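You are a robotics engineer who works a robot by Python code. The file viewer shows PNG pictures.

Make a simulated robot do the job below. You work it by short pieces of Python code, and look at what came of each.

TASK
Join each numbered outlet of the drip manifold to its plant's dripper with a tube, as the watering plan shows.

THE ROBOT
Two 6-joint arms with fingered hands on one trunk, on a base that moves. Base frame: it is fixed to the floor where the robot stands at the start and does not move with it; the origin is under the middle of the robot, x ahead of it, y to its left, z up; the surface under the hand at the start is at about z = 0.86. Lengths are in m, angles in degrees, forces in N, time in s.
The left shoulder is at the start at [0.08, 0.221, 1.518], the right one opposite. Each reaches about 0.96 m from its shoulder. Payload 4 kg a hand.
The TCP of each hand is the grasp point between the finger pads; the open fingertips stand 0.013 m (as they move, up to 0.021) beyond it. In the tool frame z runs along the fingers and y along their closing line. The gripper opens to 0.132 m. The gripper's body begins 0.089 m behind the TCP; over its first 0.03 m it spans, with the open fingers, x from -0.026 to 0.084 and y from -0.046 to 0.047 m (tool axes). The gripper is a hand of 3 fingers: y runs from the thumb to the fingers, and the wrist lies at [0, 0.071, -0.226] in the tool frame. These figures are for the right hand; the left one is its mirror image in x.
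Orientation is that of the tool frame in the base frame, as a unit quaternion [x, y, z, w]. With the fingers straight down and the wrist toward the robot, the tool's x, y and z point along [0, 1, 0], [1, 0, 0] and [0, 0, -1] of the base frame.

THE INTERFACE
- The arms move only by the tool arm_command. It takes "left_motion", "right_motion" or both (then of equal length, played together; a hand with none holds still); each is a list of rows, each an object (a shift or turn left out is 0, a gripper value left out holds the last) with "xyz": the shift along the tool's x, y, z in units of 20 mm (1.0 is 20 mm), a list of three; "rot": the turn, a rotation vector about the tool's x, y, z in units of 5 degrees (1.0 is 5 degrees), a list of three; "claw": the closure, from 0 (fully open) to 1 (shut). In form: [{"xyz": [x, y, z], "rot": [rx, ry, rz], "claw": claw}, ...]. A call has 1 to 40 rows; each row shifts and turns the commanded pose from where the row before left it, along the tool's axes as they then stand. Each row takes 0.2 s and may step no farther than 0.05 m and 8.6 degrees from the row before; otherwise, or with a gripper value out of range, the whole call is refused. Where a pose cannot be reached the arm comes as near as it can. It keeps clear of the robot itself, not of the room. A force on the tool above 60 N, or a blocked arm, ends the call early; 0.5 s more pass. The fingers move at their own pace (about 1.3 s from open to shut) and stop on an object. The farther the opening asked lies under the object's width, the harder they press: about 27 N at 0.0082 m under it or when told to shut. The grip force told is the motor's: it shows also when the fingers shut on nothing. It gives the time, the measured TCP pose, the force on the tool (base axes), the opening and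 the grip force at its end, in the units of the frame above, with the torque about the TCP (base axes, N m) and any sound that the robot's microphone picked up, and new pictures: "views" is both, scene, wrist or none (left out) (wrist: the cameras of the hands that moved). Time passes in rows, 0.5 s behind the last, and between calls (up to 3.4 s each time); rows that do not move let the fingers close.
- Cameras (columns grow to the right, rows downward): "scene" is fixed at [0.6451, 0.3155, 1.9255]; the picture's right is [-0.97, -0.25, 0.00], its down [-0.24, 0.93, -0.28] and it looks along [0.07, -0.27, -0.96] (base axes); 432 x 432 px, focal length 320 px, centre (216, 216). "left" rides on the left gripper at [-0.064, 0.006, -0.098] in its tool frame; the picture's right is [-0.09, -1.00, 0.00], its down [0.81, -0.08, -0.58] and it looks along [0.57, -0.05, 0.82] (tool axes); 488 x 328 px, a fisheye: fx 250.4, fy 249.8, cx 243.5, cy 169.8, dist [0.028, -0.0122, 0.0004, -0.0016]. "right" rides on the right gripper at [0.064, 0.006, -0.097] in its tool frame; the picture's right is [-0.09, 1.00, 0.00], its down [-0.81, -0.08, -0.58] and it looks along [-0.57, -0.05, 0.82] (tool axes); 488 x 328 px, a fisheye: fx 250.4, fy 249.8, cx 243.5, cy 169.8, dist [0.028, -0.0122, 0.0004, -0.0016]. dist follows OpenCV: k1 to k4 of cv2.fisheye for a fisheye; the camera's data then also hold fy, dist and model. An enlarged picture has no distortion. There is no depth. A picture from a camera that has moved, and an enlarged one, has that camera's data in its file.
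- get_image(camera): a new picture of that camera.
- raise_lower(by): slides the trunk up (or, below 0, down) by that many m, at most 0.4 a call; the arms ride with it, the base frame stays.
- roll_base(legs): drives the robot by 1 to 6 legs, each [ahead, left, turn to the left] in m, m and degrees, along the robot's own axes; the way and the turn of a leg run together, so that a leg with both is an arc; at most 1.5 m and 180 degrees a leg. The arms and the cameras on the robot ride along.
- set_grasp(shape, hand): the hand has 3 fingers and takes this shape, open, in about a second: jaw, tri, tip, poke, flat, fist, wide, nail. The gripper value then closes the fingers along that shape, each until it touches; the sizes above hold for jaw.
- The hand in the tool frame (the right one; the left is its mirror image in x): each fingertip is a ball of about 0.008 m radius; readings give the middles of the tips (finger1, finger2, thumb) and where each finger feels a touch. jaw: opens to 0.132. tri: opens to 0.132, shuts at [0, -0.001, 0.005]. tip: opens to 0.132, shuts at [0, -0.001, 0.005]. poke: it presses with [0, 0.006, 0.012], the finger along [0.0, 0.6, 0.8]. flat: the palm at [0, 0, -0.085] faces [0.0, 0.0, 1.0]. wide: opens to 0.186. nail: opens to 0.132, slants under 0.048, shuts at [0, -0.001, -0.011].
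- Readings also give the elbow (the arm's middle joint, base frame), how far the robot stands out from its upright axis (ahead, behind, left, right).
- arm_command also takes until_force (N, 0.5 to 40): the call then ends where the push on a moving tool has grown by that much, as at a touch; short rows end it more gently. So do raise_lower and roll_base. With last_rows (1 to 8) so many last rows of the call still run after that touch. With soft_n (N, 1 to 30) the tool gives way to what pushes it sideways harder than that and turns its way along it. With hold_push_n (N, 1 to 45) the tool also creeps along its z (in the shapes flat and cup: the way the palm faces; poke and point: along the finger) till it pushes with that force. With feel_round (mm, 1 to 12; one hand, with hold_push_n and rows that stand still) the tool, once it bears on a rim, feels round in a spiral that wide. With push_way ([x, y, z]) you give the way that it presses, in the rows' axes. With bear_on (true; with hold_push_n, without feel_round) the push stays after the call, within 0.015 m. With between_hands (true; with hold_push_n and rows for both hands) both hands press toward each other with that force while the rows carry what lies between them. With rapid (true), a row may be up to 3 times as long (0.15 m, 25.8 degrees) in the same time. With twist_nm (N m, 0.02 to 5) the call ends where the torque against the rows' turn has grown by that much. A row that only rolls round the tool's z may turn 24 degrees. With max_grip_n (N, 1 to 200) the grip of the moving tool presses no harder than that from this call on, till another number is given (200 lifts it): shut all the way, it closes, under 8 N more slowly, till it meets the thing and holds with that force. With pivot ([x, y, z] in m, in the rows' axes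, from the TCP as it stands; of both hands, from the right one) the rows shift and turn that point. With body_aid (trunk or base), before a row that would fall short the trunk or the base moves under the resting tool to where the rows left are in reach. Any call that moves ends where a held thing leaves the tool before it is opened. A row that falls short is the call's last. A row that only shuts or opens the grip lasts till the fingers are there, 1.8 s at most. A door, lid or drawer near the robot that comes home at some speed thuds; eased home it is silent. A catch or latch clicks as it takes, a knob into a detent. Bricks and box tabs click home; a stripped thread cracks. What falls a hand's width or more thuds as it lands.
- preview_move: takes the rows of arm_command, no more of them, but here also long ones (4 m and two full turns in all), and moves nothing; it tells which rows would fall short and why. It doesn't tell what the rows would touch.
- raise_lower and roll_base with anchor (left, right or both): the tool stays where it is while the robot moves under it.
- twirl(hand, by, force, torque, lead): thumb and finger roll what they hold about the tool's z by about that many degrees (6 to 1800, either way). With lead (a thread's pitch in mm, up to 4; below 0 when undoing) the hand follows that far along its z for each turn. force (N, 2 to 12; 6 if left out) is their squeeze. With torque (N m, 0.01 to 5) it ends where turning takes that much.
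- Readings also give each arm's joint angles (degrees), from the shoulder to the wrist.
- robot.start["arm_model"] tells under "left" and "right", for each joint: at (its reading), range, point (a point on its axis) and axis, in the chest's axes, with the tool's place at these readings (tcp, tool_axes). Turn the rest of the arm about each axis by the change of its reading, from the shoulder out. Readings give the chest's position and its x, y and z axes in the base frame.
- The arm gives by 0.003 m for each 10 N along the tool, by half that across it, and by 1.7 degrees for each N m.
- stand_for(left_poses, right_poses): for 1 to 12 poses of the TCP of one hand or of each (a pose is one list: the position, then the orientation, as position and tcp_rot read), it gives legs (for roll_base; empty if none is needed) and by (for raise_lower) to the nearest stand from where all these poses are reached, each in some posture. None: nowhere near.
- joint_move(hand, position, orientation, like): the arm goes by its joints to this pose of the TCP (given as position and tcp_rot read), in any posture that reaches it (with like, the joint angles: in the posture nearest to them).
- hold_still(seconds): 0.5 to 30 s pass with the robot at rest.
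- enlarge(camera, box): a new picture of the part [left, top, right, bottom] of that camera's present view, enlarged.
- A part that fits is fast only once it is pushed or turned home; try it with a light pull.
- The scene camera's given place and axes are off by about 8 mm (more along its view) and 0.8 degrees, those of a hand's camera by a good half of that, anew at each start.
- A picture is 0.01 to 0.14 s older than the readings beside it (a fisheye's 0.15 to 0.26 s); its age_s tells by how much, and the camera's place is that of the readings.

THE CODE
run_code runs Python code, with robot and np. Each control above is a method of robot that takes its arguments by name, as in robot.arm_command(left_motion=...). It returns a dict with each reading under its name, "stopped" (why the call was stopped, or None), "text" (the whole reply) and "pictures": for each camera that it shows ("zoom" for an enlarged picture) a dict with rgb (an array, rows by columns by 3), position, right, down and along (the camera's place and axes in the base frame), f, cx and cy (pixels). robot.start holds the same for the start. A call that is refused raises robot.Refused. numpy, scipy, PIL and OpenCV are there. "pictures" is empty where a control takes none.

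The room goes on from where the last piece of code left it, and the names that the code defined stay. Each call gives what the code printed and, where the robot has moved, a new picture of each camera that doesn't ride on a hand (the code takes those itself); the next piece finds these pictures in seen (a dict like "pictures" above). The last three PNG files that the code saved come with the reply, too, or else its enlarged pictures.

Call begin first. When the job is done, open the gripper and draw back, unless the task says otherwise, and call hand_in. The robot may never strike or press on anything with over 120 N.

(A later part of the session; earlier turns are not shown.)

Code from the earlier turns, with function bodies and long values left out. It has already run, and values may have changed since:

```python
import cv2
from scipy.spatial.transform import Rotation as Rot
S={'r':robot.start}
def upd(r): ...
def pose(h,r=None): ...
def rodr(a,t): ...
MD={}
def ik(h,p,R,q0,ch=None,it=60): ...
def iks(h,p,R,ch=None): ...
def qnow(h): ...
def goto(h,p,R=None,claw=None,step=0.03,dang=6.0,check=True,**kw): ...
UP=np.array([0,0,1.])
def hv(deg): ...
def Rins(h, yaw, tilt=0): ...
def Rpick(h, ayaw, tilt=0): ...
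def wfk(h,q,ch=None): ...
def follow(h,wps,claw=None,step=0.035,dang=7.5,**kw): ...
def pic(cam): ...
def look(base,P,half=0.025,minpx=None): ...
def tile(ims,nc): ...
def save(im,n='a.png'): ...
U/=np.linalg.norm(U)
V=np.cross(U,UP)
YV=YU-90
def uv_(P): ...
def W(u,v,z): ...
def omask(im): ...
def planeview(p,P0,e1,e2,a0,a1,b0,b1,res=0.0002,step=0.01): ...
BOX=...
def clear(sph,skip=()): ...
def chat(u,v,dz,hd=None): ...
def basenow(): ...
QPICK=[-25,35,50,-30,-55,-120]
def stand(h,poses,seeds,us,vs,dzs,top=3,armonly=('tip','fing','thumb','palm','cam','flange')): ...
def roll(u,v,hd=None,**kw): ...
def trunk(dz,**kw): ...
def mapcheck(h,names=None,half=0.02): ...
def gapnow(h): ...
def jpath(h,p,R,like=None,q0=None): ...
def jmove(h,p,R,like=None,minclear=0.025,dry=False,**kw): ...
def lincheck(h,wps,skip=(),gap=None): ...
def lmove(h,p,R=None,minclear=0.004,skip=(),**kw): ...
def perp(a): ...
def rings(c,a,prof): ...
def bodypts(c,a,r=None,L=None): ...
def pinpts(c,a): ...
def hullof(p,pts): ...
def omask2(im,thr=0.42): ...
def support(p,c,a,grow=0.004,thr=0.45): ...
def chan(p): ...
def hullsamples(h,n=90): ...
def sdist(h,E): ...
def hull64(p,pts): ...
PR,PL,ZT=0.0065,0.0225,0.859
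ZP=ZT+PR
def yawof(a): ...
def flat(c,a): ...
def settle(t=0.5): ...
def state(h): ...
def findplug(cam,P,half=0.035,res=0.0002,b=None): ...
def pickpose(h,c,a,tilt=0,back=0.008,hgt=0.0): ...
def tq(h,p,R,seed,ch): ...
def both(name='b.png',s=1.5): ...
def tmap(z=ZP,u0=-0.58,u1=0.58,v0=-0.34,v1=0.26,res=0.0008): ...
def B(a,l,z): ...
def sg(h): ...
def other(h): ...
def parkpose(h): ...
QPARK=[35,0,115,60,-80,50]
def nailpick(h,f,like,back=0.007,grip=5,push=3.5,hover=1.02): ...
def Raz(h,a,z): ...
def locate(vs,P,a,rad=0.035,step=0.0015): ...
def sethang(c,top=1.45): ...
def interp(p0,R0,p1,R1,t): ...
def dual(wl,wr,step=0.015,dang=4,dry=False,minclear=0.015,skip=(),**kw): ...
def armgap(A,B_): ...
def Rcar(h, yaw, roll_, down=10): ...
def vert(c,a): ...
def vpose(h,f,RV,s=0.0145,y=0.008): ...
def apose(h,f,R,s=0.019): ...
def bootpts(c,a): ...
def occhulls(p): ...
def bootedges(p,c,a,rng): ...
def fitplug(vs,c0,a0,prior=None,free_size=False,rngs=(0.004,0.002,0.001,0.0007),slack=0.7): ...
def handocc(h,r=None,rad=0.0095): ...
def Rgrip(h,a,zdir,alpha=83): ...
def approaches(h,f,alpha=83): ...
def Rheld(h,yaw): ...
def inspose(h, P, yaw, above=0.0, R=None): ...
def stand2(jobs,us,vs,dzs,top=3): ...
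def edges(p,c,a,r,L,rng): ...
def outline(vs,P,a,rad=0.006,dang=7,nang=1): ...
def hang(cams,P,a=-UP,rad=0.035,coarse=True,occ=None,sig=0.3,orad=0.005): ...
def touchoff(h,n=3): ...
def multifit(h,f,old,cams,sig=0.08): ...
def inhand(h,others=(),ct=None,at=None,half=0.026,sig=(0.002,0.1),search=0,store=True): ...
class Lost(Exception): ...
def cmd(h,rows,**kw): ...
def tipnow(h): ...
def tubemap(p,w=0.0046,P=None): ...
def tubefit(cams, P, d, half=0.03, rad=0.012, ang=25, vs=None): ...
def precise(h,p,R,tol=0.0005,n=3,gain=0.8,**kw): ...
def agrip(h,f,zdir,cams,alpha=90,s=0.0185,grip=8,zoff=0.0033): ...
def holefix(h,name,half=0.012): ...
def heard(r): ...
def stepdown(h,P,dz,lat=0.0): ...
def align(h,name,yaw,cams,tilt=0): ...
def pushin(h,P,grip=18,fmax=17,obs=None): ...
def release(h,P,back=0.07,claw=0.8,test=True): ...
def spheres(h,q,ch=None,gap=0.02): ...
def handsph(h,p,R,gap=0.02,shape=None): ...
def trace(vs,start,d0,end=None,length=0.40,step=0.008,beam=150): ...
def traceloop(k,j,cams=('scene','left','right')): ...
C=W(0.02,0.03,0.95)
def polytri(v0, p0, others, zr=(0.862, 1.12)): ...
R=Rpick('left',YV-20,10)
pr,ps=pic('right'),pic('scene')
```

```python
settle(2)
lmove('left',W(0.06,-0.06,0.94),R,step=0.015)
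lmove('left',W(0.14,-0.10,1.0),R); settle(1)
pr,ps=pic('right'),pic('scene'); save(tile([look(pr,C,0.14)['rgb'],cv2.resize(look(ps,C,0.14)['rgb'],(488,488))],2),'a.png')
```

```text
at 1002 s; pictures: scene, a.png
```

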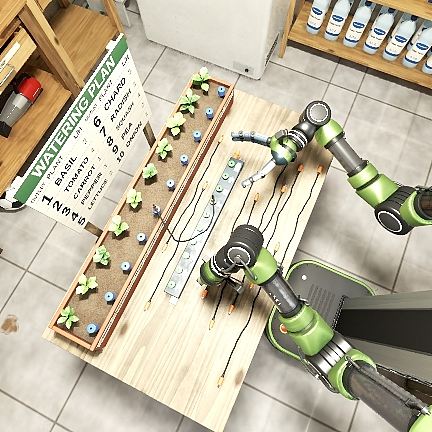

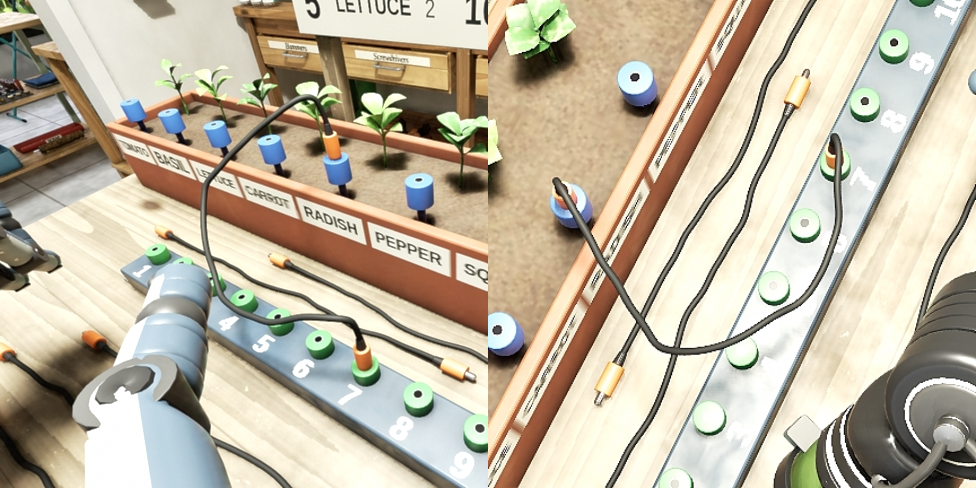

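```python
def forkpose(h,c,a,back=0.028,hgt=0.0,tilt=0,lift=3):
    R=Rpick(h,yawof(a)+sg(h)*90,tilt); ah=hv(yawof(a))
    R=rodr(np.cross(ah,UP),np.radians(lift))@R   # thumb side up
    m=c-ah*back; m[2]=ZT+0.0098+hgt+0.012*np.sin(np.radians(tilt))
    return m-R@np.array([0,0.074,0.005]),R
print(sg('left'),sg('right'))
f=findplug('scene',W(0.316,0.044,ZP)); print(uv_(f['c']),yawof(f['a'])-YV,f['rms'])
p,R=forkpose('left',f['c'],f['a']); print(uv_(p),uv_(p+R@np.array([0,-0.075,0.004])),uv_(p+R@np.array([0,0.074,0.005])))
p2,R2=forkpose('left',W(0.345,0.012,ZP),hv(YV+80),back=0.017)
for o in stand('left',[(p,R),(p+UP*0.1,R),(p2,R2)],[QPICK]*3,[0.04,0.12,0.2,0.28],[-0.63,-0.68],[-0.06,-0.12]): print(o)
print(stand('left',[(p,R),(p+UP*0.1,R),(p2,R2)],[QPICK]*3,[0.042],[-0.634],[-0.06,-0.12]))
pp,Rp=pickpose('right',W(0.345,0.012,ZP),hv(YV+80)); ph=pp.copy(); ph[2]=1.02
for o in stand('right',[(pp,Rp),(ph,Rp)],[QPICK]*2,np.arange(0.1,0.5,0.05),[-0.63,-0.68,-0.73],[-0.06,-0.12,-0.18],top=5): print(o)
```

```text
-1 1
[0.315  0.0458 0.8655] 89.36199338286445 [(78, 14, 0.0)]
[0.3606 0.0463 0.8777] [0.4357 0.0472 0.8776] [0.287  0.0455 0.8688]
(19.5, 0.04, -0.63, -0.06, [array([  2.,  39.,  42., -44., -82., -85.]), array([  2.,  36.,  63., -43., -95., -98.]), array([   6.,   30.,   57.,  -42.,  -77., -100.])])
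(np.float64(15.8), 0.04, -0.68, -0.12, [array([  2.,  51.,  30., -44., -82., -85.]), array([  2.,  48.,  53., -43., -96., -99.]), array([   6.,   40.,   51.,  -42.,  -80., -102.])])
(14.6, 0.12, -0.63, -0.06, [array([ -6.,  40.,  40., -43., -86., -79.]), array([  -6.,   37.,   62.,  -44., -100.,  -92.]), array([ -2.,  30.,  58., -43., -83., -94.])])
[(19.8, 0.042, -0.634, -0.06, [array([  1.,  40.,  40., -44., -81., -85.]), array([  1.,  37.,  62., -43., -95., -98.]), array([  6.,  31.,  56., -42., -77., -99.])]), (13.3, 0.042, -0.634, -0.12, [array([  1.,  37.,  55., -43., -90., -93.]), array([   1.,   39.,   69.,  -44., -102., -104.]), array([   6.,   30.,   67.,  -41.,  -85., -107.])])]
(29.8, np.float64(0.25), -0.63, -0.12, [array([ -33.,   35.,   57.,  -29.,  -63., -130.]), array([ -33.,   39.,   78.,  -26.,  -85., -142.])])
(28.6, np.float64(0.3), -0.63, -0.06, [array([ -29.,   31.,   53.,  -30.,  -55., -130.]), array([ -29.,   31.,   79.,  -24.,  -79., -143.])])
(np.float64(27.9), np.float64(0.2), -0.63, -0.12, [array([ -37.,   41.,   45.,  -33.,  -61., -123.]), array([ -37.,   43.,   69.,  -28.,  -83., -137.])])
(27.4, np.float64(0.25), -0.68, -0.18, [array([ -31.,   43.,   51.,  -27.,  -65., -134.]), array([ -31.,   49.,   68.,  -25.,  -85., -145.])])
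(np.float64(26.1), np.float64(0.15), -0.63, -0.18, [array([ -41.,   48.,   43.,  -33.,  -67., -123.]), array([ -41.,   52.,   62.,  -30.,  -87., -135.])])
at 1002 s; pictures: 1673_zoom.png
```

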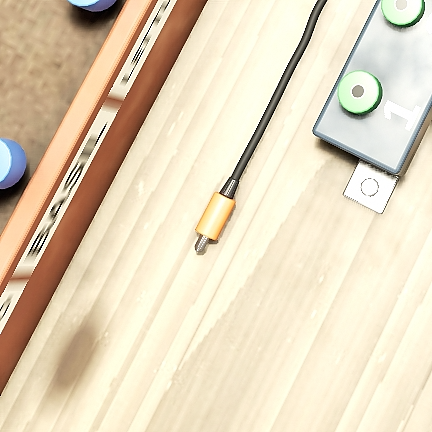

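```python
p,R=forkpose('left',f['c'],f['a'])
lmove('left',W(0.30,-0.08,1.02),Rpick('left',YV-10,5),claw=0.0,max_grip_n=200)
lmove('left',p+UP*0.11,R)
lmove('left',p+UP*0.025,R); settle()
f=fitplug([look(pic('left'),f['c'],0.03)],f['c'],f['a'],prior=flat); print(uv_(f['c']),yawof(f['a'])-YV,f['rms']); state('left')
save(tile([f['ims'][0],cv2.resize(pic('left')['rgb'],(488,488))],2))
```

```text
[0.3133 0.0453 0.8656] 89.54682101477293 [(82, 2, 0.08)]
left uvz [0.3628 0.0462 0.9017] gap 0.1315 grip 0.1 F [0.1, -0.64, 0.55] touch None tips [[-0.011, 0.0739, 0.0054], [0.012, 0.0732, 0.0049], [0.0003, -0.0748, 0.0041]]
at 1008 s; pictures: scene, a.png
```

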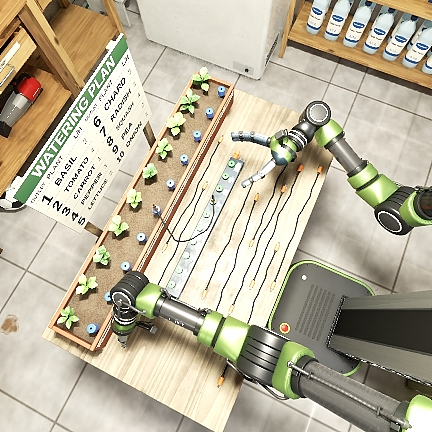

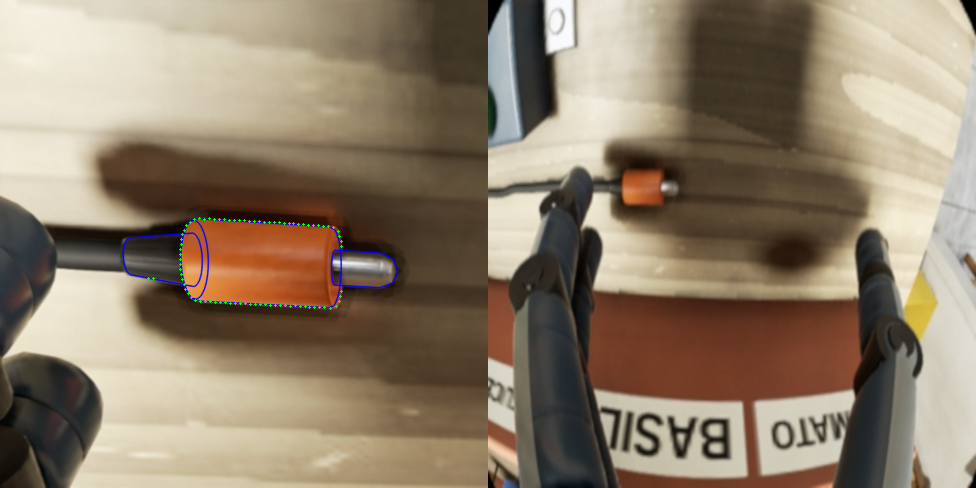

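```python
p,R=forkpose('left',f['c'],f['a'])
precise('left',p+UP*0.012,R,tol=0.001)
goto('left',p+UP*0.0005,R,step=0.004,until_force=3); settle(); state('left')
ims=[look(pic('left'),f['c'],0.04)['rgb']]
p1,R1=forkpose('left',f['c']+f['a']*0.006,f['a'],back=0.017,hgt=0.0005)
goto('left',p1,R1,step=0.005,until_force=3); settle(); ims.append(look(pic('left'),f['c']+f['a']*0.006,0.04)['rgb'])
c2=W(0.355,0.005,ZP); p2,R2=forkpose('left',c2,hv(YV+82),back=0.017,hgt=0.0005)
goto('left',p2,R2,step=0.005,until_force=3); settle(); state('left'); ims.append(look(pic('left'),c2,0.04)['rgb'])
save(tile(ims,3))
```

```text
left uvz [0.3577 0.0454 0.8775] gap 0.1315 grip 0.2 F [0.12, 0.28, 0.33] touch None tips [[-0.011, 0.0739, 0.0054], [0.012, 0.0732, 0.0049], [0.0003, -0.0748, 0.0041]]
left uvz [0.4113 0.0113 0.8781] gap 0.1322 grip 0.0 F [0.15, -0.03, 0.52] touch [None, [0.005, 0.0747, 0.0075], None] tips [[-0.011, 0.0739, 0.0054], [0.0126, 0.0738, 0.0062], [0.0003, -0.0748, 0.0041]]
at 1017 s; pictures: scene, a.png
```

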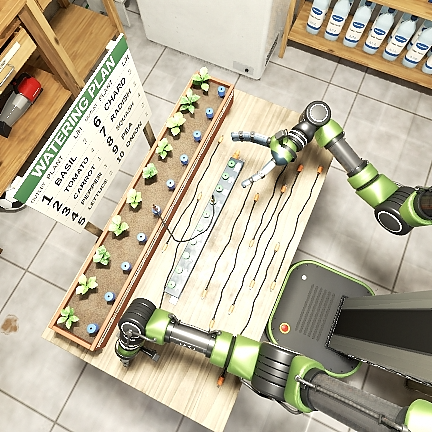

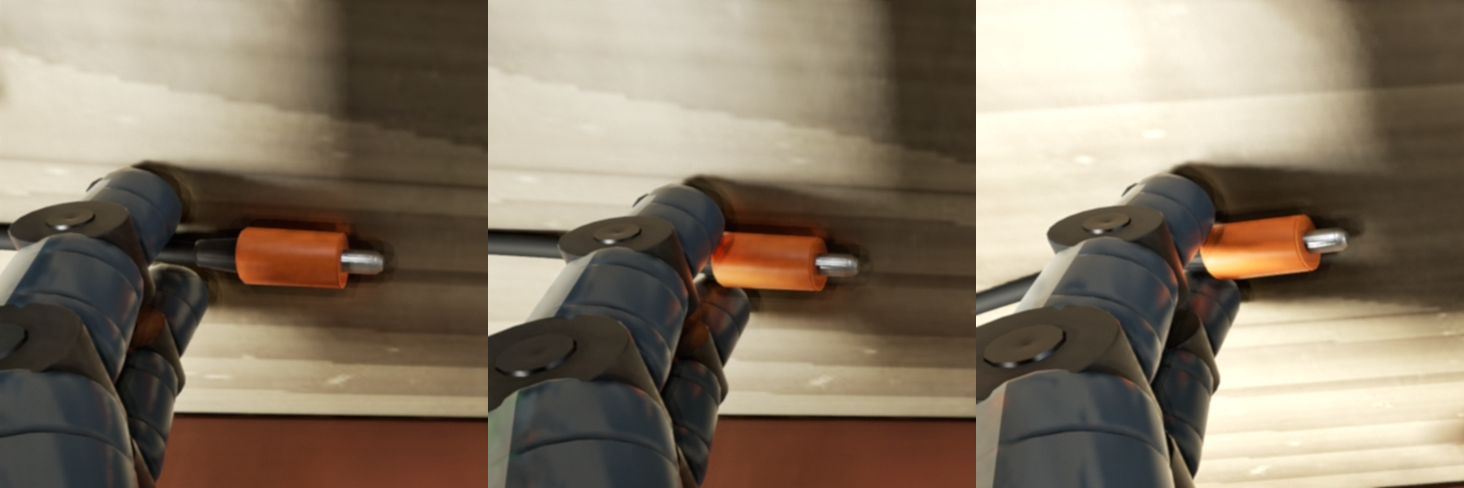

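```python
p,R=pose('left'); goto('left',p-hv(YV+95)*0.010,R,step=0.005); goto('left',pose('left')[0]+UP*0.04,R,step=0.008); settle()
f=findplug('left',c2); print(uv_(f['c']),yawof(f['a'])-YV,f['rms']); fT1=f
lmove('left',pose('left')[0]+UP*0.09-V*0.06,R)
jmove('left',*parkpose('left'),like=QPARK)
save(tmap(),'map.png')
pp,Rp=pickpose('right',f['c'],f['a']); ph=pp.copy(); ph[2]=1.02
for o in stand('right',[(pp,Rp),(ph,Rp)],[QPICK]*2,np.arange(0.1,0.5,0.05),[-0.63,-0.68,-0.73],[-0.06,-0.12,-0.18],top=5): print(o)
```

```text
[ 0.352  -0.0012  0.8656] -79.06445908255263 [(78, 3, 0.01)]
left [   7   21   93  -42  -99 -117] -> [ 41 -10 131  76 -83  39] clear (0.1021, 'tip', 'table', 0.23) uvz range [ 0.37 -0.11  1.  ] [ 0.41 -0.    1.19]
at 1030 s; pictures: scene, map.png
```

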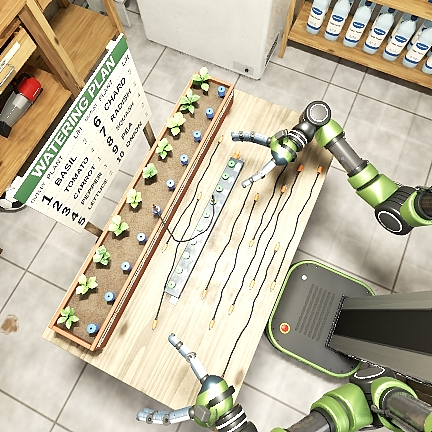

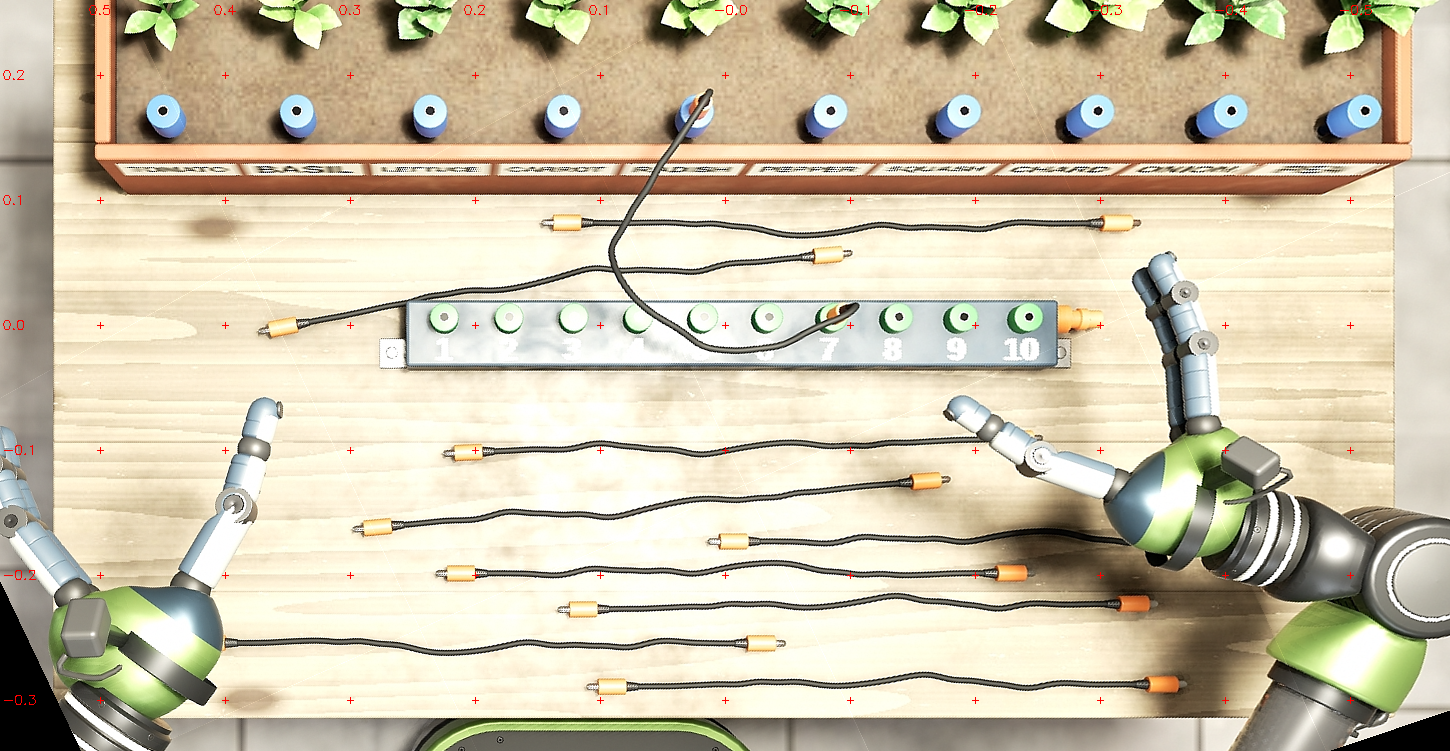

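```python
_findplug=findplug
def findplug2(cam,P,hint,half=0.035):
    f=_findplug(cam,P,half)
    if f is None: return None
    if f['a']@hint<0: f=fitplug([look(pic(cam),f['c'],0.035)],f['c'],-f['a'],prior=flat)
    print('plug',uv_(f['c']),round((yawof(f['a'])-YV+180)%360-180,1),f['rms']); return f
fT1=findplug2('scene',W(0.352,0,ZP),U)
f=findplug2('scene',W(-0.3115,0.081,ZP),-U)
p,R=forkpose('right',f['c'],f['a'],tilt=5); print(uv_(p),uv_(p+R@np.array([0.012,0.074,0.005])),uv_(p+R@np.array([-0.012,0.074,0.005])),clear(handsph('right',p,R,0.132),('table',)))
p2,R2=forkpose('right',W(-0.41,0.01,ZP),hv(YV-85),back=0.017,tilt=3)
for o in stand('right',[(p,R),(p+UP*0.1-V*0.03,R),(p2,R2)],[QPICK]*3,[0.042,-0.04,-0.1],[-0.634],[-0.06,-0.12],top=6): print(o)
```

```text
plug [ 0.3536 -0.0013  0.8655] 100.5 [(78, 21, 0.0)]
plug [-0.3123  0.082   0.8655] -88.8 [(78, 1, 0.25)]
[-0.3579  0.0825  0.8787] [-0.2846  0.0695  0.8688] [-0.284   0.0934  0.8709] (0.0046, 'tip', 'planter')
(21.8, 0.042, -0.634, -0.12, [array([  9.,  43.,  45., -42., -78., -93.]), array([   9.,   37.,   71.,  -41.,  -93., -107.]), array([  21.,   35.,   60.,  -38.,  -74., -110.])])
(16.0, -0.04, -0.634, -0.12, [array([  1.,  41.,  48., -43., -84., -88.]), array([   1.,   36.,   74.,  -43.,  -99., -102.]), array([  13.,   30.,   67.,  -40.,  -81., -106.])])
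(np.float64(15.1), -0.04, -0.634, -0.06, [array([  1.,  46.,  29., -45., -73., -78.]), array([  1.,  34.,  67., -43., -93., -96.]), array([ 13.,  31.,  56., -42., -73., -99.])])
(np.float64(14.0), -0.1, -0.634, -0.06, [array([ -4.,  47.,  27., -45., -77., -74.]), array([ -4.,  35.,  66., -44., -96., -92.]), array([  7.,  29.,  59., -42., -78., -95.])])
(12.3, -0.1, -0.634, -0.12, [array([ -4.,  41.,  48., -43., -88., -84.]), array([  -4.,   36.,   73.,  -45., -103.,  -98.]), array([   7.,   28.,   70.,  -41.,  -86., -102.])])
(np.float64(7.2), 0.042, -0.634, -0.06, [array([  9.,  51.,  19., -47., -65., -80.]), array([   9.,   36.,   64.,  -41.,  -86., -101.]), array([  21.,   36.,   46.,  -41.,  -65., -103.])])
at 1030 s; pictures: 1718_zoom.png, 1720_zoom.png
```

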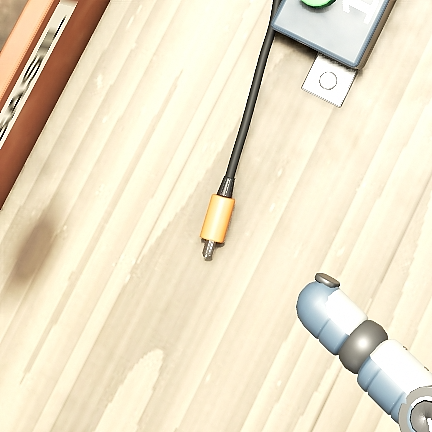

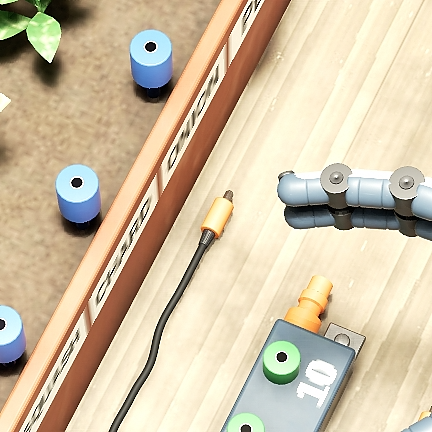

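```python
trunk(-0.12)
p,R=forkpose('right',f['c'],f['a'],back=0.024,tilt=5)
jmove('right',p+UP*0.12-V*0.10,R,like=QPICK)
lmove('right',p+UP*0.03-V*0.025,R,until_force=5); settle()
f=fitplug([look(pic('right'),f['c'],0.03)],f['c'],f['a'],prior=flat); print(uv_(f['c']),yawof(f['a'])-YV,f['rms']); state('right')
p,R=forkpose('right',f['c'],f['a'],back=0.024,tilt=5)
precise('right',p-R[:,2]*0.016,R,tol=0.001,until_force=3); state('right')
save(tile([f['ims'][0],look(pic('right'),f['c'],0.05)['rgb']],2))
```

```text
right [  26    3   98   84 -102   16] -> [  11   28   90  -41 -100 -115] clear (-0.01, 'thumb', 'manifold', 0.45) uvz range [-0.36 -0.04  0.95] [-0.17  0.02  1.01]
Traceback (most recent call last):
  File "code125", line 3, in <module>
    jmove('right',p+UP*0.12-V*0.10,R,like=QPICK)
    ~~~~~^^^^^^^^^^^^^^^^^^^^^^^^^^^^^^^^^^^^^^^
  File "code21", line 23, in jmove
    if cl[0]<minclear: raise Exception('too close')
                       ^^^^^^^^^^^^^^^^^^^^^^^^^^^^
Exception: too close
at 1031 s; pictures: scene
```

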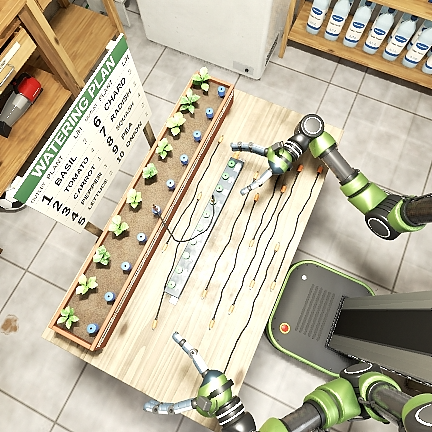

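```python
lmove('right',W(-0.28,-0.08,1.12))
jmove('right',p+UP*0.15-V*0.08,R,like=QPICK)
lmove('right',p+UP*0.03-V*0.025,R); settle()
f=fitplug([look(pic('right'),f['c'],0.03)],f['c'],f['a'],prior=flat); print(uv_(f['c']),yawof(f['a'])-YV,f['rms']); state('right')
p,R=forkpose('right',f['c'],f['a'],back=0.024,tilt=5)
precise('right',p-R[:,2]*0.016,R,tol=0.001,until_force=3); state('right')
save(tile([f['ims'][0],look(pic('right'),f['c'],0.05)['rgb']],2))
```

```text
Traceback (most recent call last):
  File "code126", line 1, in <module>
    lmove('right',W(-0.28,-0.08,1.12))
    ~~~~~^^^^^^^^^^^^^^^^^^^^^^^^^^^^^
  File "code21", line 37, in lmove
    R=pose(h)[1] if R is None else R; c=lincheck(h,[(np.asarray(p,float),R)],skip)
                                        ~~~~~~~~^^^^^^^^^^^^^^^^^^^^^^^^^^^^^^^^^^
  File "code21", line 31, in lincheck
    if e>2e-3 or np.abs(q2-q).max()>30: raise Exception('linear path fails at %s q %s'%(uv_(p),np.round(q2)))
                                        ^^^^^^^^^^^^^^^^^^^^^^^^^^^^^^^^^^^^^^^^^^^^^^^^^^^^^^^^^^^^^^^^^^^^^
Exception: linear path fails at [-0.28 -0.08  1.12] q [  40.   13.  104.   94. -115.   32.]
at 1031 s; pictures: none, as the robot has not moved
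```

```python
LOOPS=[([-0.10,-0.05,0.9],[0.12,0.14,1.06])]
def segclear(h,qa,qb,osp,gap,loops):
    n=max(2,int(np.ceil(np.abs(qb-qa).max()/6))); best=(9,)
    for i in range(n+1):
        q=qa+(qb-qa)*i/n; sp=spheres(h,q,gap=gap); c=clear(sp); g=armgap(sp,osp); best=min(best,c,(g[0]-0.01,)+g[1:])
    return best
def go(h,p,R,like=None,minclear=0.03,dry=False,claw=None,loops=True,**kw):
    p=np.asarray(p,float); q0=qnow(h); q1,e=ik(h,p,R,q0 if like is None else like)
    if e>1e-3:
        sols=iks(h,p,R)
        if not sols: raise Exception('no ik')
        q1=min(sols,key=lambda s:np.abs(s-np.array(q0 if like is None else like)).sum())
    o=other(h); osp=spheres(o,qnow(o),gap=gapnow(o)); gap=max(gapnow(h),0.132*(1-claw) if claw is not None else 0)
    keys=[]
    if loops:
        for i,b in enumerate(LOOPS): BOX['loop%d'%i]=b; keys.append('loop%d'%i)
    try:
        ends=min(segclear(h,q0,q0,osp,gap,loops),segclear(h,q1,q1,osp,gap,loops)); need=min(minclear,ends[0]-0.002)
        path=[q0,q1]; c=segclear(h,q0,q1,osp,gap,loops)
        if c[0]<need:
            rs=np.random.RandomState(0); rng=MD[h]['rng']; cands=[]
            for k in range(400):
                t=rs.uniform(0.15,0.85); d=rs.randn(6)*np.array([12,18,20,15,15,15])*rs.uniform(0.3,1.5); qm=np.clip(q0+(q1-q0)*t+d,rng[:,0]+6,rng[:,1]-6); qm[2]=min(max(qm[2],20),135)
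                cands.append((np.abs(qm-q0)[:3].sum()+np.abs(q1-qm)[:3].sum()+0.3*(np.abs(qm-q0)[3:].sum()+np.abs(q1-qm)[3:].sum()),qm))
            for _,qm in sorted(cands,key=lambda x:x[0]):
                if segclear(h,qm,qm,osp,gap,loops)[0]<need: continue
                c=segclear(h,q0,qm,osp,gap,loops)
                if c[0]<need: continue
                c=min(c,segclear(h,qm,q1,osp,gap,loops))
                if c[0]>=need: path=[q0,qm,q1]; break
            else: raise Exception('no path %s %s'%(c,ends))
    finally:
        for k in keys: del BOX[k]
    qs=[]
    for qa,qb in zip(path[:-1],path[1:]):
        n=max(2,int(np.ceil(np.abs(qb-qa).max()/4))); qs+=[qa+(qb-qa)*i/n for i in range(1,n+1)]
    pa,Ra=pose(h); pm,Rm,_=wfk(h,q0); dp0=pa-pm; dr0=Rot.from_matrix(Ra@Rm.T).as_rotvec(); wps=[]
    for i,q in enumerate(qs):
        t=(i+1)/len(qs); pp,RR,_=wfk(h,q); wps.append((pp+dp0*(1-t),Rot.from_rotvec(dr0*(1-t)).as_matrix()@RR))
    wps[-1]=(p,R); Wp=np.array([uv_(w[0]) for w in wps])
    print(h,' -> '.join(str(np.round(q).astype(int)) for q in path),'clear',c,'range',Wp.min(0).round(2),Wp.max(0).round(2))
    if dry: return wps
    if c[0]<0.004 and not loops: raise Exception('too close')
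    if claw is not None: kw['max_grip_n']=200
    return follow(h,wps,claw=claw,**kw)
go('right',p+UP*0.15-V*0.08,R,like=QPICK)
lmove('right',p+UP*0.03-V*0.025,R); settle()
f=fitplug([look(pic('right'),f['c'],0.03)],f['c'],f['a'],prior=flat); print(uv_(f['c']),yawof(f['a'])-YV,f['rms']); state('right')
p,R=forkpose('right',f['c'],f['a'],back=0.024,tilt=5)
precise('right',p-R[:,2]*0.016,R,tol=0.001,until_force=3); state('right')
save(tile([f['ims'][0],look(pic('right'),f['c'],0.05)['rgb']],2))
```

```text
right [  26    3   98   84 -102   16] -> [  34    7  110   25 -109  -22] -> [  11   33   88  -42 -102 -116] clear (0.0313, 'tip', 'loop0') range [-0.36 -0.06  0.98] [-0.18  0.    1.03]
[-0.3103  0.0841  0.8656] -89.95630523711641 [(82, 8, 0.0)]
right uvz [-0.3621  0.0584  0.9085] gap 0.1315 grip 0.0 F [-0.13, 0.09, 0.04] touch None tips [[0.0119, 0.0744, 0.0055], [-0.0128, 0.0731, 0.0045], [0.0001, -0.0755, 0.004]]
right uvz [-0.3601  0.0822  0.896 ] gap 0.1315 grip 0.1 F [0.04, -0.39, 0.07] touch None tips [[0.0119, 0.0744, 0.0055], [-0.0128, 0.0731, 0.0045], [0.0001, -0.0755, 0.004]]
at 1048 s; pictures: scene, a.png
```

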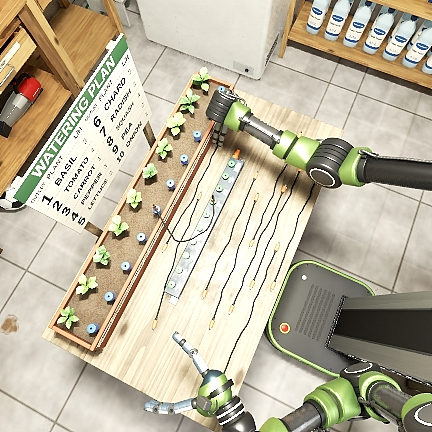

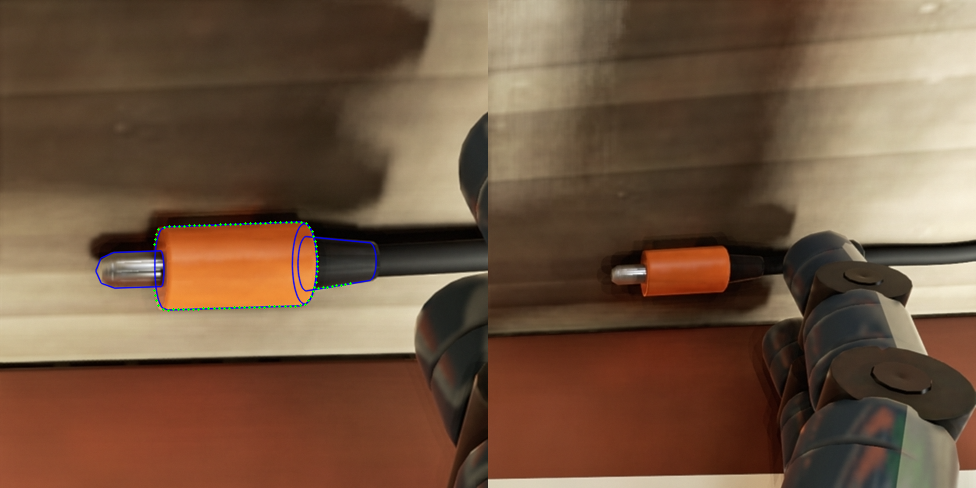

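```python
p=p-V*0.001
r=goto('right',p+UP*0.0005,R,step=0.004,until_force=3); settle(); state('right')
ims=[look(pic('right'),f['c'],0.04)['rgb']]
assert not r['stopped']
c1=f['c']+f['a']*0.008-V*0.006
p1,R1=forkpose('right',c1,f['a'],back=0.017,hgt=0.0003,tilt=5)
r=goto('right',p1,R1,step=0.004,until_force=3); settle(); ims.append(look(pic('right'),c1,0.04)['rgb']); assert not r['stopped']
c2=W(-0.36,0.05,ZP); p2,R2=forkpose('right',c2,hv(YV-88),back=0.017,hgt=0.0003,tilt=2); print(lincheck('right',[(p2,R2)],skip=('table',)))
goto('right',p2,R2,step=0.005,until_force=3); settle(); state('right'); ims.append(look(pic('right'),c2,0.04)['rgb'])
save(tile(ims,3))
```

```text
right uvz [-0.3603  0.0835  0.8791] gap 0.1315 grip 0.1 F [-0.32, -0.06, 0.19] touch None tips [[0.0119, 0.0744, 0.0055], [-0.0128, 0.0731, 0.0045], [0.0001, -0.0755, 0.004]]
((0.0189, 'fing', 'planter'), 38, array([  14.,   41.,   48.,  -42.,  -77., -100.]))
right uvz [-0.4167  0.0536  0.8788] gap 0.1314 grip 0.1 F [-0.02, -0.04, 0.44] touch None tips [[0.0124, 0.074, 0.0052], [-0.0128, 0.0731, 0.0045], [0.0001, -0.0755, 0.004]]
at 1055 s; pictures: scene, a.png
```

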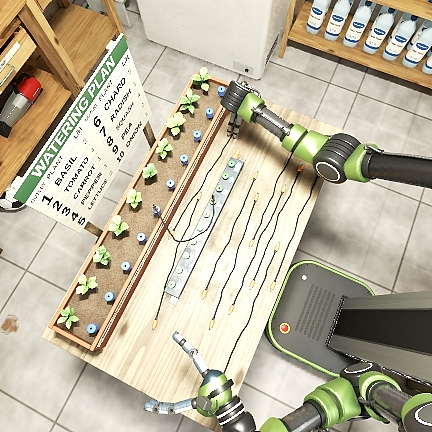

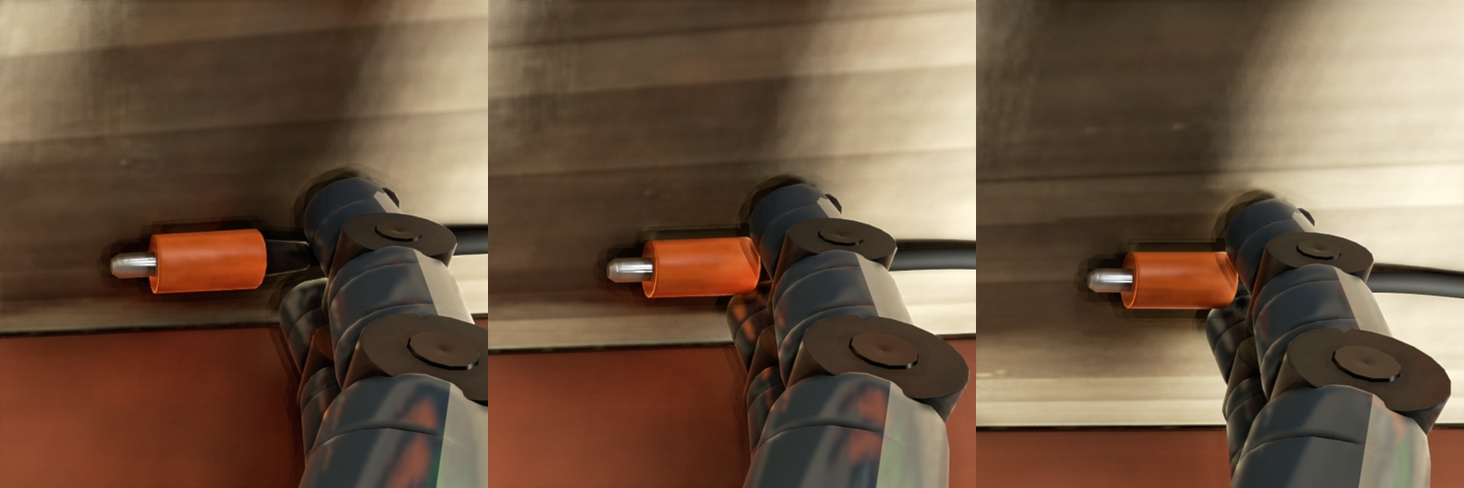

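```python
c2=W(-0.385,0.012,ZP); p2,R2=forkpose('right',c2,hv(YV-88),back=0.017,hgt=0.0003,tilt=1); print(lincheck('right',[(p2,R2)],skip=('table',)))
goto('right',p2,R2,step=0.005,until_force=3); settle()
p,R=pose('right'); goto('right',p-hv(YV-95)*0.010,R,step=0.005); goto('right',pose('right')[0]+UP*0.04,R,step=0.008); settle()
fT0=findplug2('right',c2,-U)
lmove('right',pose('right')[0]+UP*0.10-V*0.06,R)
f=fT1
pp,Rp=pickpose('right',f['c'],f['a']); ph=pp.copy(); ph[2]=1.02
for o in stand('right',[(pp,Rp),(ph,Rp)],[QPICK]*2,np.arange(0.1,0.5,0.05),[-0.63,-0.68,-0.73],[-0.06,-0.12,-0.18],top=5): print(o)
save(tmap(),'map.png')
```

```text
((0.036, 'fing', 'manifold'), 36, array([  17.,   36.,   58.,  -41.,  -79., -106.]))
plug [-0.3826  0.0088  0.8656] -98.9 [(81, 7, 0.1)]
(20.6, np.float64(0.15), -0.63, -0.12, [array([ -40.,   45.,   38.,  -25.,  -50., -140.]), array([ -40.,   46.,   65.,  -19.,  -75., -151.])])
(18.4, np.float64(0.2), -0.63, -0.06, [array([ -36.,   41.,   36.,  -25.,  -42., -141.]), array([ -36.,   38.,   69.,  -17.,  -70., -154.])])
(np.float64(18.3), np.float64(0.1), -0.63, -0.18, [array([ -43.,   53.,   33.,  -26.,  -54., -138.]), array([ -43.,   55.,   56.,  -21.,  -77., -149.])])
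(18.2, np.float64(0.15), -0.63, -0.18, [array([ -40.,   43.,   52.,  -21.,  -61., -146.]), array([ -40.,   49.,   69.,  -19.,  -82., -154.])])
(15.9, np.float64(0.2), -0.63, -0.12, [array([ -36.,   37.,   53.,  -20.,  -55., -148.]), array([ -36.,   40.,   75.,  -17.,  -78., -156.])])
at 1063 s; pictures: scene, map.png
```

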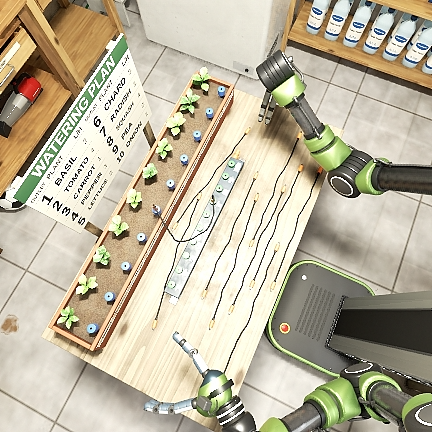

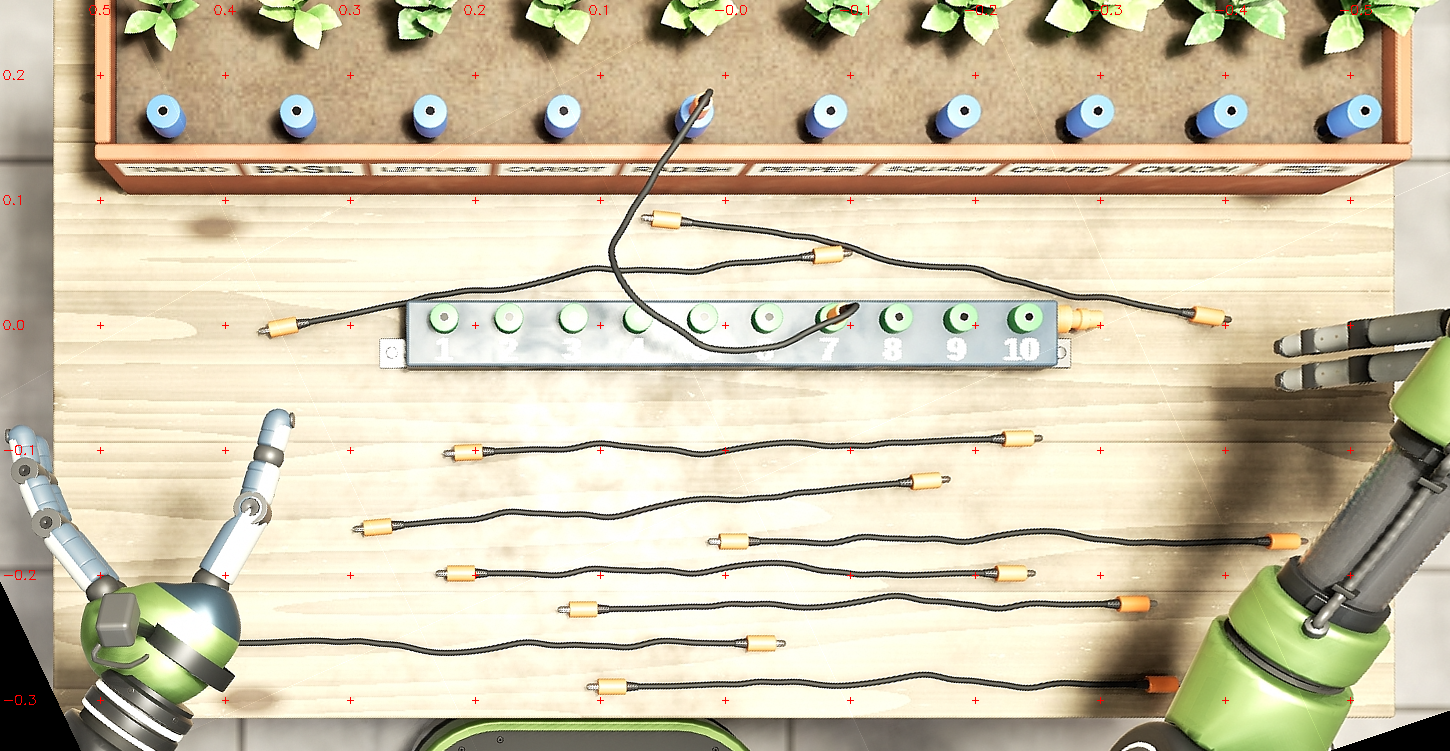

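```python
go('right',W(0.0,-0.13,1.08),Rpick('right',YV+70,15),like=QPICK)
go('left',B(0.47,0.45,1.13),Rins('left',YV+20,10),like=QPARK,claw=0.7)
roll(0.17,-0.632)
upd(robot.set_grasp(shape='nail',hand='right'))
f=findplug2('scene',fT1['c'],U)
pp,Rp=pickpose('right',f['c'],f['a'],0,0.007); ph=pp.copy(); ph[2]=1.02
go('right',ph,Rp,like=QPICK,claw=0.82)
g=nailpick('right',f,QPICK)
```

```text
right [  19   30   93  -40 -100 -126] -> [   2   25  115  -28 -103 -134] -> [ -24   16  127  -18 -103 -141] clear (0.0067, 'tip', 'loop0') range [-0.4  -0.13  1.03] [ 0.   -0.02  1.1 ]
left [ 42 -10 131  77 -83  39] -> [ 53 -12 133  75 -80  40] clear (0.214, 'elbow', 'elbow') range [ 0.43 -0.16  1.13] [ 0.49 -0.13  1.13]
follow err left [0.0048 0.2233]
base [ 0.161 -0.63  -0.12  -9.8  ]
plug [ 0.3537 -0.0013  0.8655] 100.5 [(79, 20, 0.01)]
right [ -24   15  128  -18 -104 -142] -> [ -33   37   96  -18  -91 -150] -> [ -38   45   66  -18  -75 -153] clear (0.0066, 'tip', 'loop0') range [ 0.14 -0.11  1.02] [0.35 0.   1.12]
right [ -39   44   68  -19  -76 -153] -> [ -38   45   67  -18  -75 -153] clear (0.0791, 'thumb', 'd2', 1.0) uvz range [ 0.35 -0.    1.02] [0.35 0.   1.02]
plug [ 0.3555 -0.0018  0.8657] 100.9 [(78, 32, 0.08)]
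right uvz [ 0.3482 -0.0002  0.8588] gap 0.0241 grip 0.0 F [-0.21, -0.05, -0.03] touch [None, None, [-0.0029, -0.0206, -0.0005]] tips [[0.0116, 0.0188, -0.0111], [-0.0116, 0.0199, -0.0112], [-0.0003, -0.0213, -0.0123]]
right uvz [0.3481 0.0003 0.8583] gap 0.0061 grip 4.3 F [0.0, -0.2, 3.3] touch [[0.0111, 0.0033, -0.0089], [-0.0109, 0.006, -0.0104], [-0.0014, -0.0059, -0.0088]] tips [[0.0125, 0.0104, -0.0103], [-0.0118, 0.0123, -0.011], [0.0001, -0.0121, -0.012]]
right uvz [0.3475 0.0002 0.8814] gap 0.006 grip 5.5 F [-0.18, 0.26, 0.08] touch [[0.0113, 0.0042, -0.0083], [-0.0111, 0.0063, -0.0102], [0.0002, -0.0059, -0.0102]] tips [[0.0125, 0.0104, -0.0103], [-0.0118, 0.0123, -0.011], [0.0001, -0.0121, -0.012]]
Traceback (most recent call last):
  File "code130", line 8, in <module>
    g=nailpick('right',f,QPICK)
  File "code41", line 15, in nailpick
    p,R=pose(h); g=inhand(h,f['c']+UP*0.022,f['a'])
                   ~~~~~~^^^^^^^^^^^^^^^^^^^^^^^^^^
  File "code85", line 4, in inhand
    c=p+R@ct; a=R@at; vs=[look(pic(k),c,half) for k in (h,)+tuple(others)]; vs=[v for v in vs if v is not None]
                               ~~~^^^
  File "code9", line 9, in pic
    def pic(cam): return corr(robot.get_image(camera=cam)['pictures'][cam],cam)
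                              ~~~~~~~~~~~~~~~^^^^^^^^^^^^
Refused: no such camera
at 1091 s; pictures: scene, 1778_zoom.png, 1785_zoom.png, 1796_zoom.png
```

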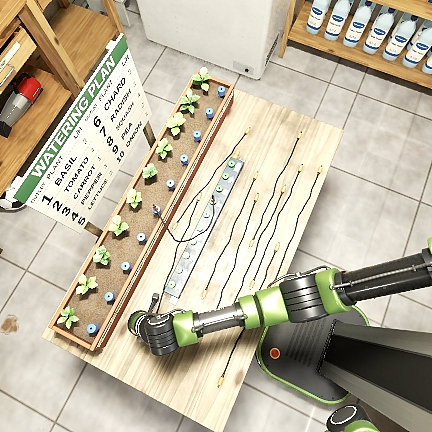

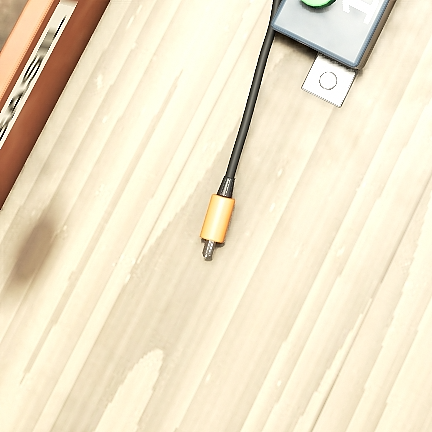

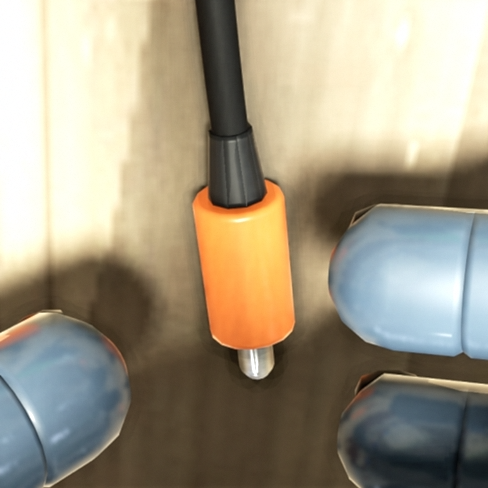

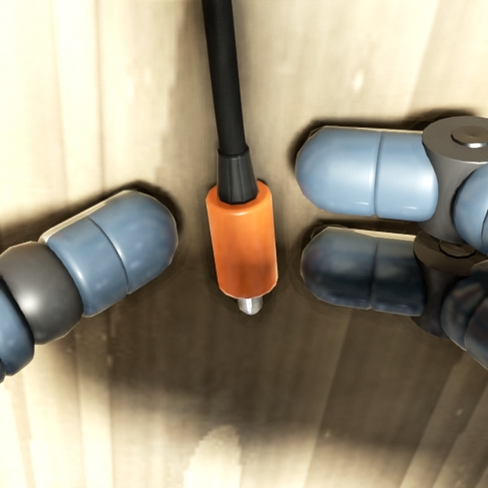

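```python
def nailpick(h,f,like=None,back=0.007,grip=5,push=3.5,hover=1.0):
    like=QPICK if like is None else like
    if S['r'][h+'_shape']!='nail': upd(robot.set_grasp(shape='nail',hand=h))
    cmd(h,[{'claw':0.82}],max_grip_n=200)
    pp,Rp=pickpose(h,f['c'],f['a'],0,back); ph=pp.copy(); ph[2]=hover
    go(h,ph,Rp,like=like)
    lmove(h,pp+UP*0.035,Rp); settle()
    f=fitplug([look(pic(h),f['c'],0.03)],f['c'],f['a'],prior=flat); print('plug',uv_(f['c']),round(yawof(f['a'])-YV,1),f['rms'])
    if f['rms'][0][0]<40: save(f['ims'][0]); raise Exception('poor fit')
    pp,Rp=pickpose(h,f['c'],f['a'],0,back)
    precise(h,pp+UP*0.012,Rp,tol=0.0008)
    cmd(h,[{}]*8,hold_push_n=push); state(h); v0=look(pic(h),f['c'],0.04)
    cmd(h,[{'claw':1.0}],hold_push_n=push,max_grip_n=grip); state(h)
    p,R=pose(h); r=goto(h,p+UP*0.024,step=0.008,check=False); settle(1.0); state(h)
    g=inhand(h,[],[-sg(h)*back,0,-0.008],[-sg(h),0,0])
    save(tile([f['ims'][0],v0['rgb'],g['ims'][0]],3)); return g
g=inhand('right',[],[-0.007,0,-0.008],[-1,0,0]); save(g['ims'][0])
```

```text
right c [-7.2  0.1 -8.6] a [-0.998 -0.046 -0.049] alpha 92.8 tip [-28.2  -0.9  -9.6] [(30, 20, 0.05)] []
at 1091 s; pictures: a.png
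```

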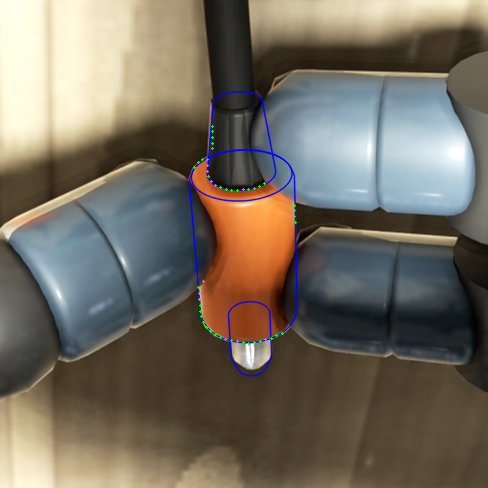

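```python
def liftwps(h,u0,v0,yaw0,yaw1,u1=None,v1=None,ztop=1.42):
    u1=u0 if u1 is None else u1; v1=v0 if v1 is None else v1; out=[]
    for z,t,k in ((0.93,10,0),(1.0,25,0.05),(1.1,45,0.2),(1.2,62,0.4),(1.3,75,0.7),(ztop,82,1.0)):
        out.append((W(u0+(u1-u0)*k,v0+(v1-v0)*k,z),Rpick(h,YV+yaw0+(yaw1-yaw0)*k,t)))
    return out
wps=liftwps('right',0.348,0.01,100,45,0.32,0.02)
q=qnow('right')
for p,R in wps:
    q,e=ik('right',p,R,q); print(uv_(p),np.round(q),round(e,4))
try: print(lincheck('right',wps))
except Exception as e: print(e)
```

```text
[0.348 0.01  0.93 ] [ -35.   40.   59.  -10.  -59. -150.] 0.0
[0.3466 0.0105 1.    ] [ -30.   37.   74.    3.  -64. -148.] 0.0
[0.3424 0.012  1.1   ] [ -25.   34.   89.   12.  -67. -135.] 0.0
[0.3368 0.014  1.2   ] [ -24.   32.  101.   10.  -65. -117.] 0.0
[0.3284 0.017  1.3   ] [-29.  33. 112.  -9. -66. -94.] 0.0
[0.32 0.02 1.42] [-35.  43. 114. -32. -76. -83.] 0.0
((0.0326, 'thumb', 'planter'), 22, array([-35.,  43., 114., -32., -76., -83.]))
at 1091 s; pictures: none, as the robot has not moved
```

```python
follow('right',wps[:4],step=0.012,dang=3); settle(); state('right')
ims=[look(pic('scene'),W(0.15,0.03,0.95),0.3)['rgb']]
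g=inhand('right',[]); ims.append(cv2.resize(g['ims'][0],(432,432))); save(tile(ims,2))
```

```text
right uvz [0.3368 0.0142 1.1989] gap 0.0062 grip 5.1 F [0.01, -0.42, 0.39] touch [[0.011, 0.0039, -0.0079], [-0.0112, 0.0061, -0.0099], [-0.0003, -0.0056, -0.0088]] tips [[0.0125, 0.0104, -0.0103], [-0.0118, 0.0123, -0.011], [0.0001, -0.0121, -0.012]]
right c [-7.1  0.4 -7.6] a [-0.995 -0.058 -0.076] alpha 94.3 tip [-28.1  -0.8  -9.2] [(25, 14, 0.06)] []
at 1098 s; pictures: scene, a.png
```

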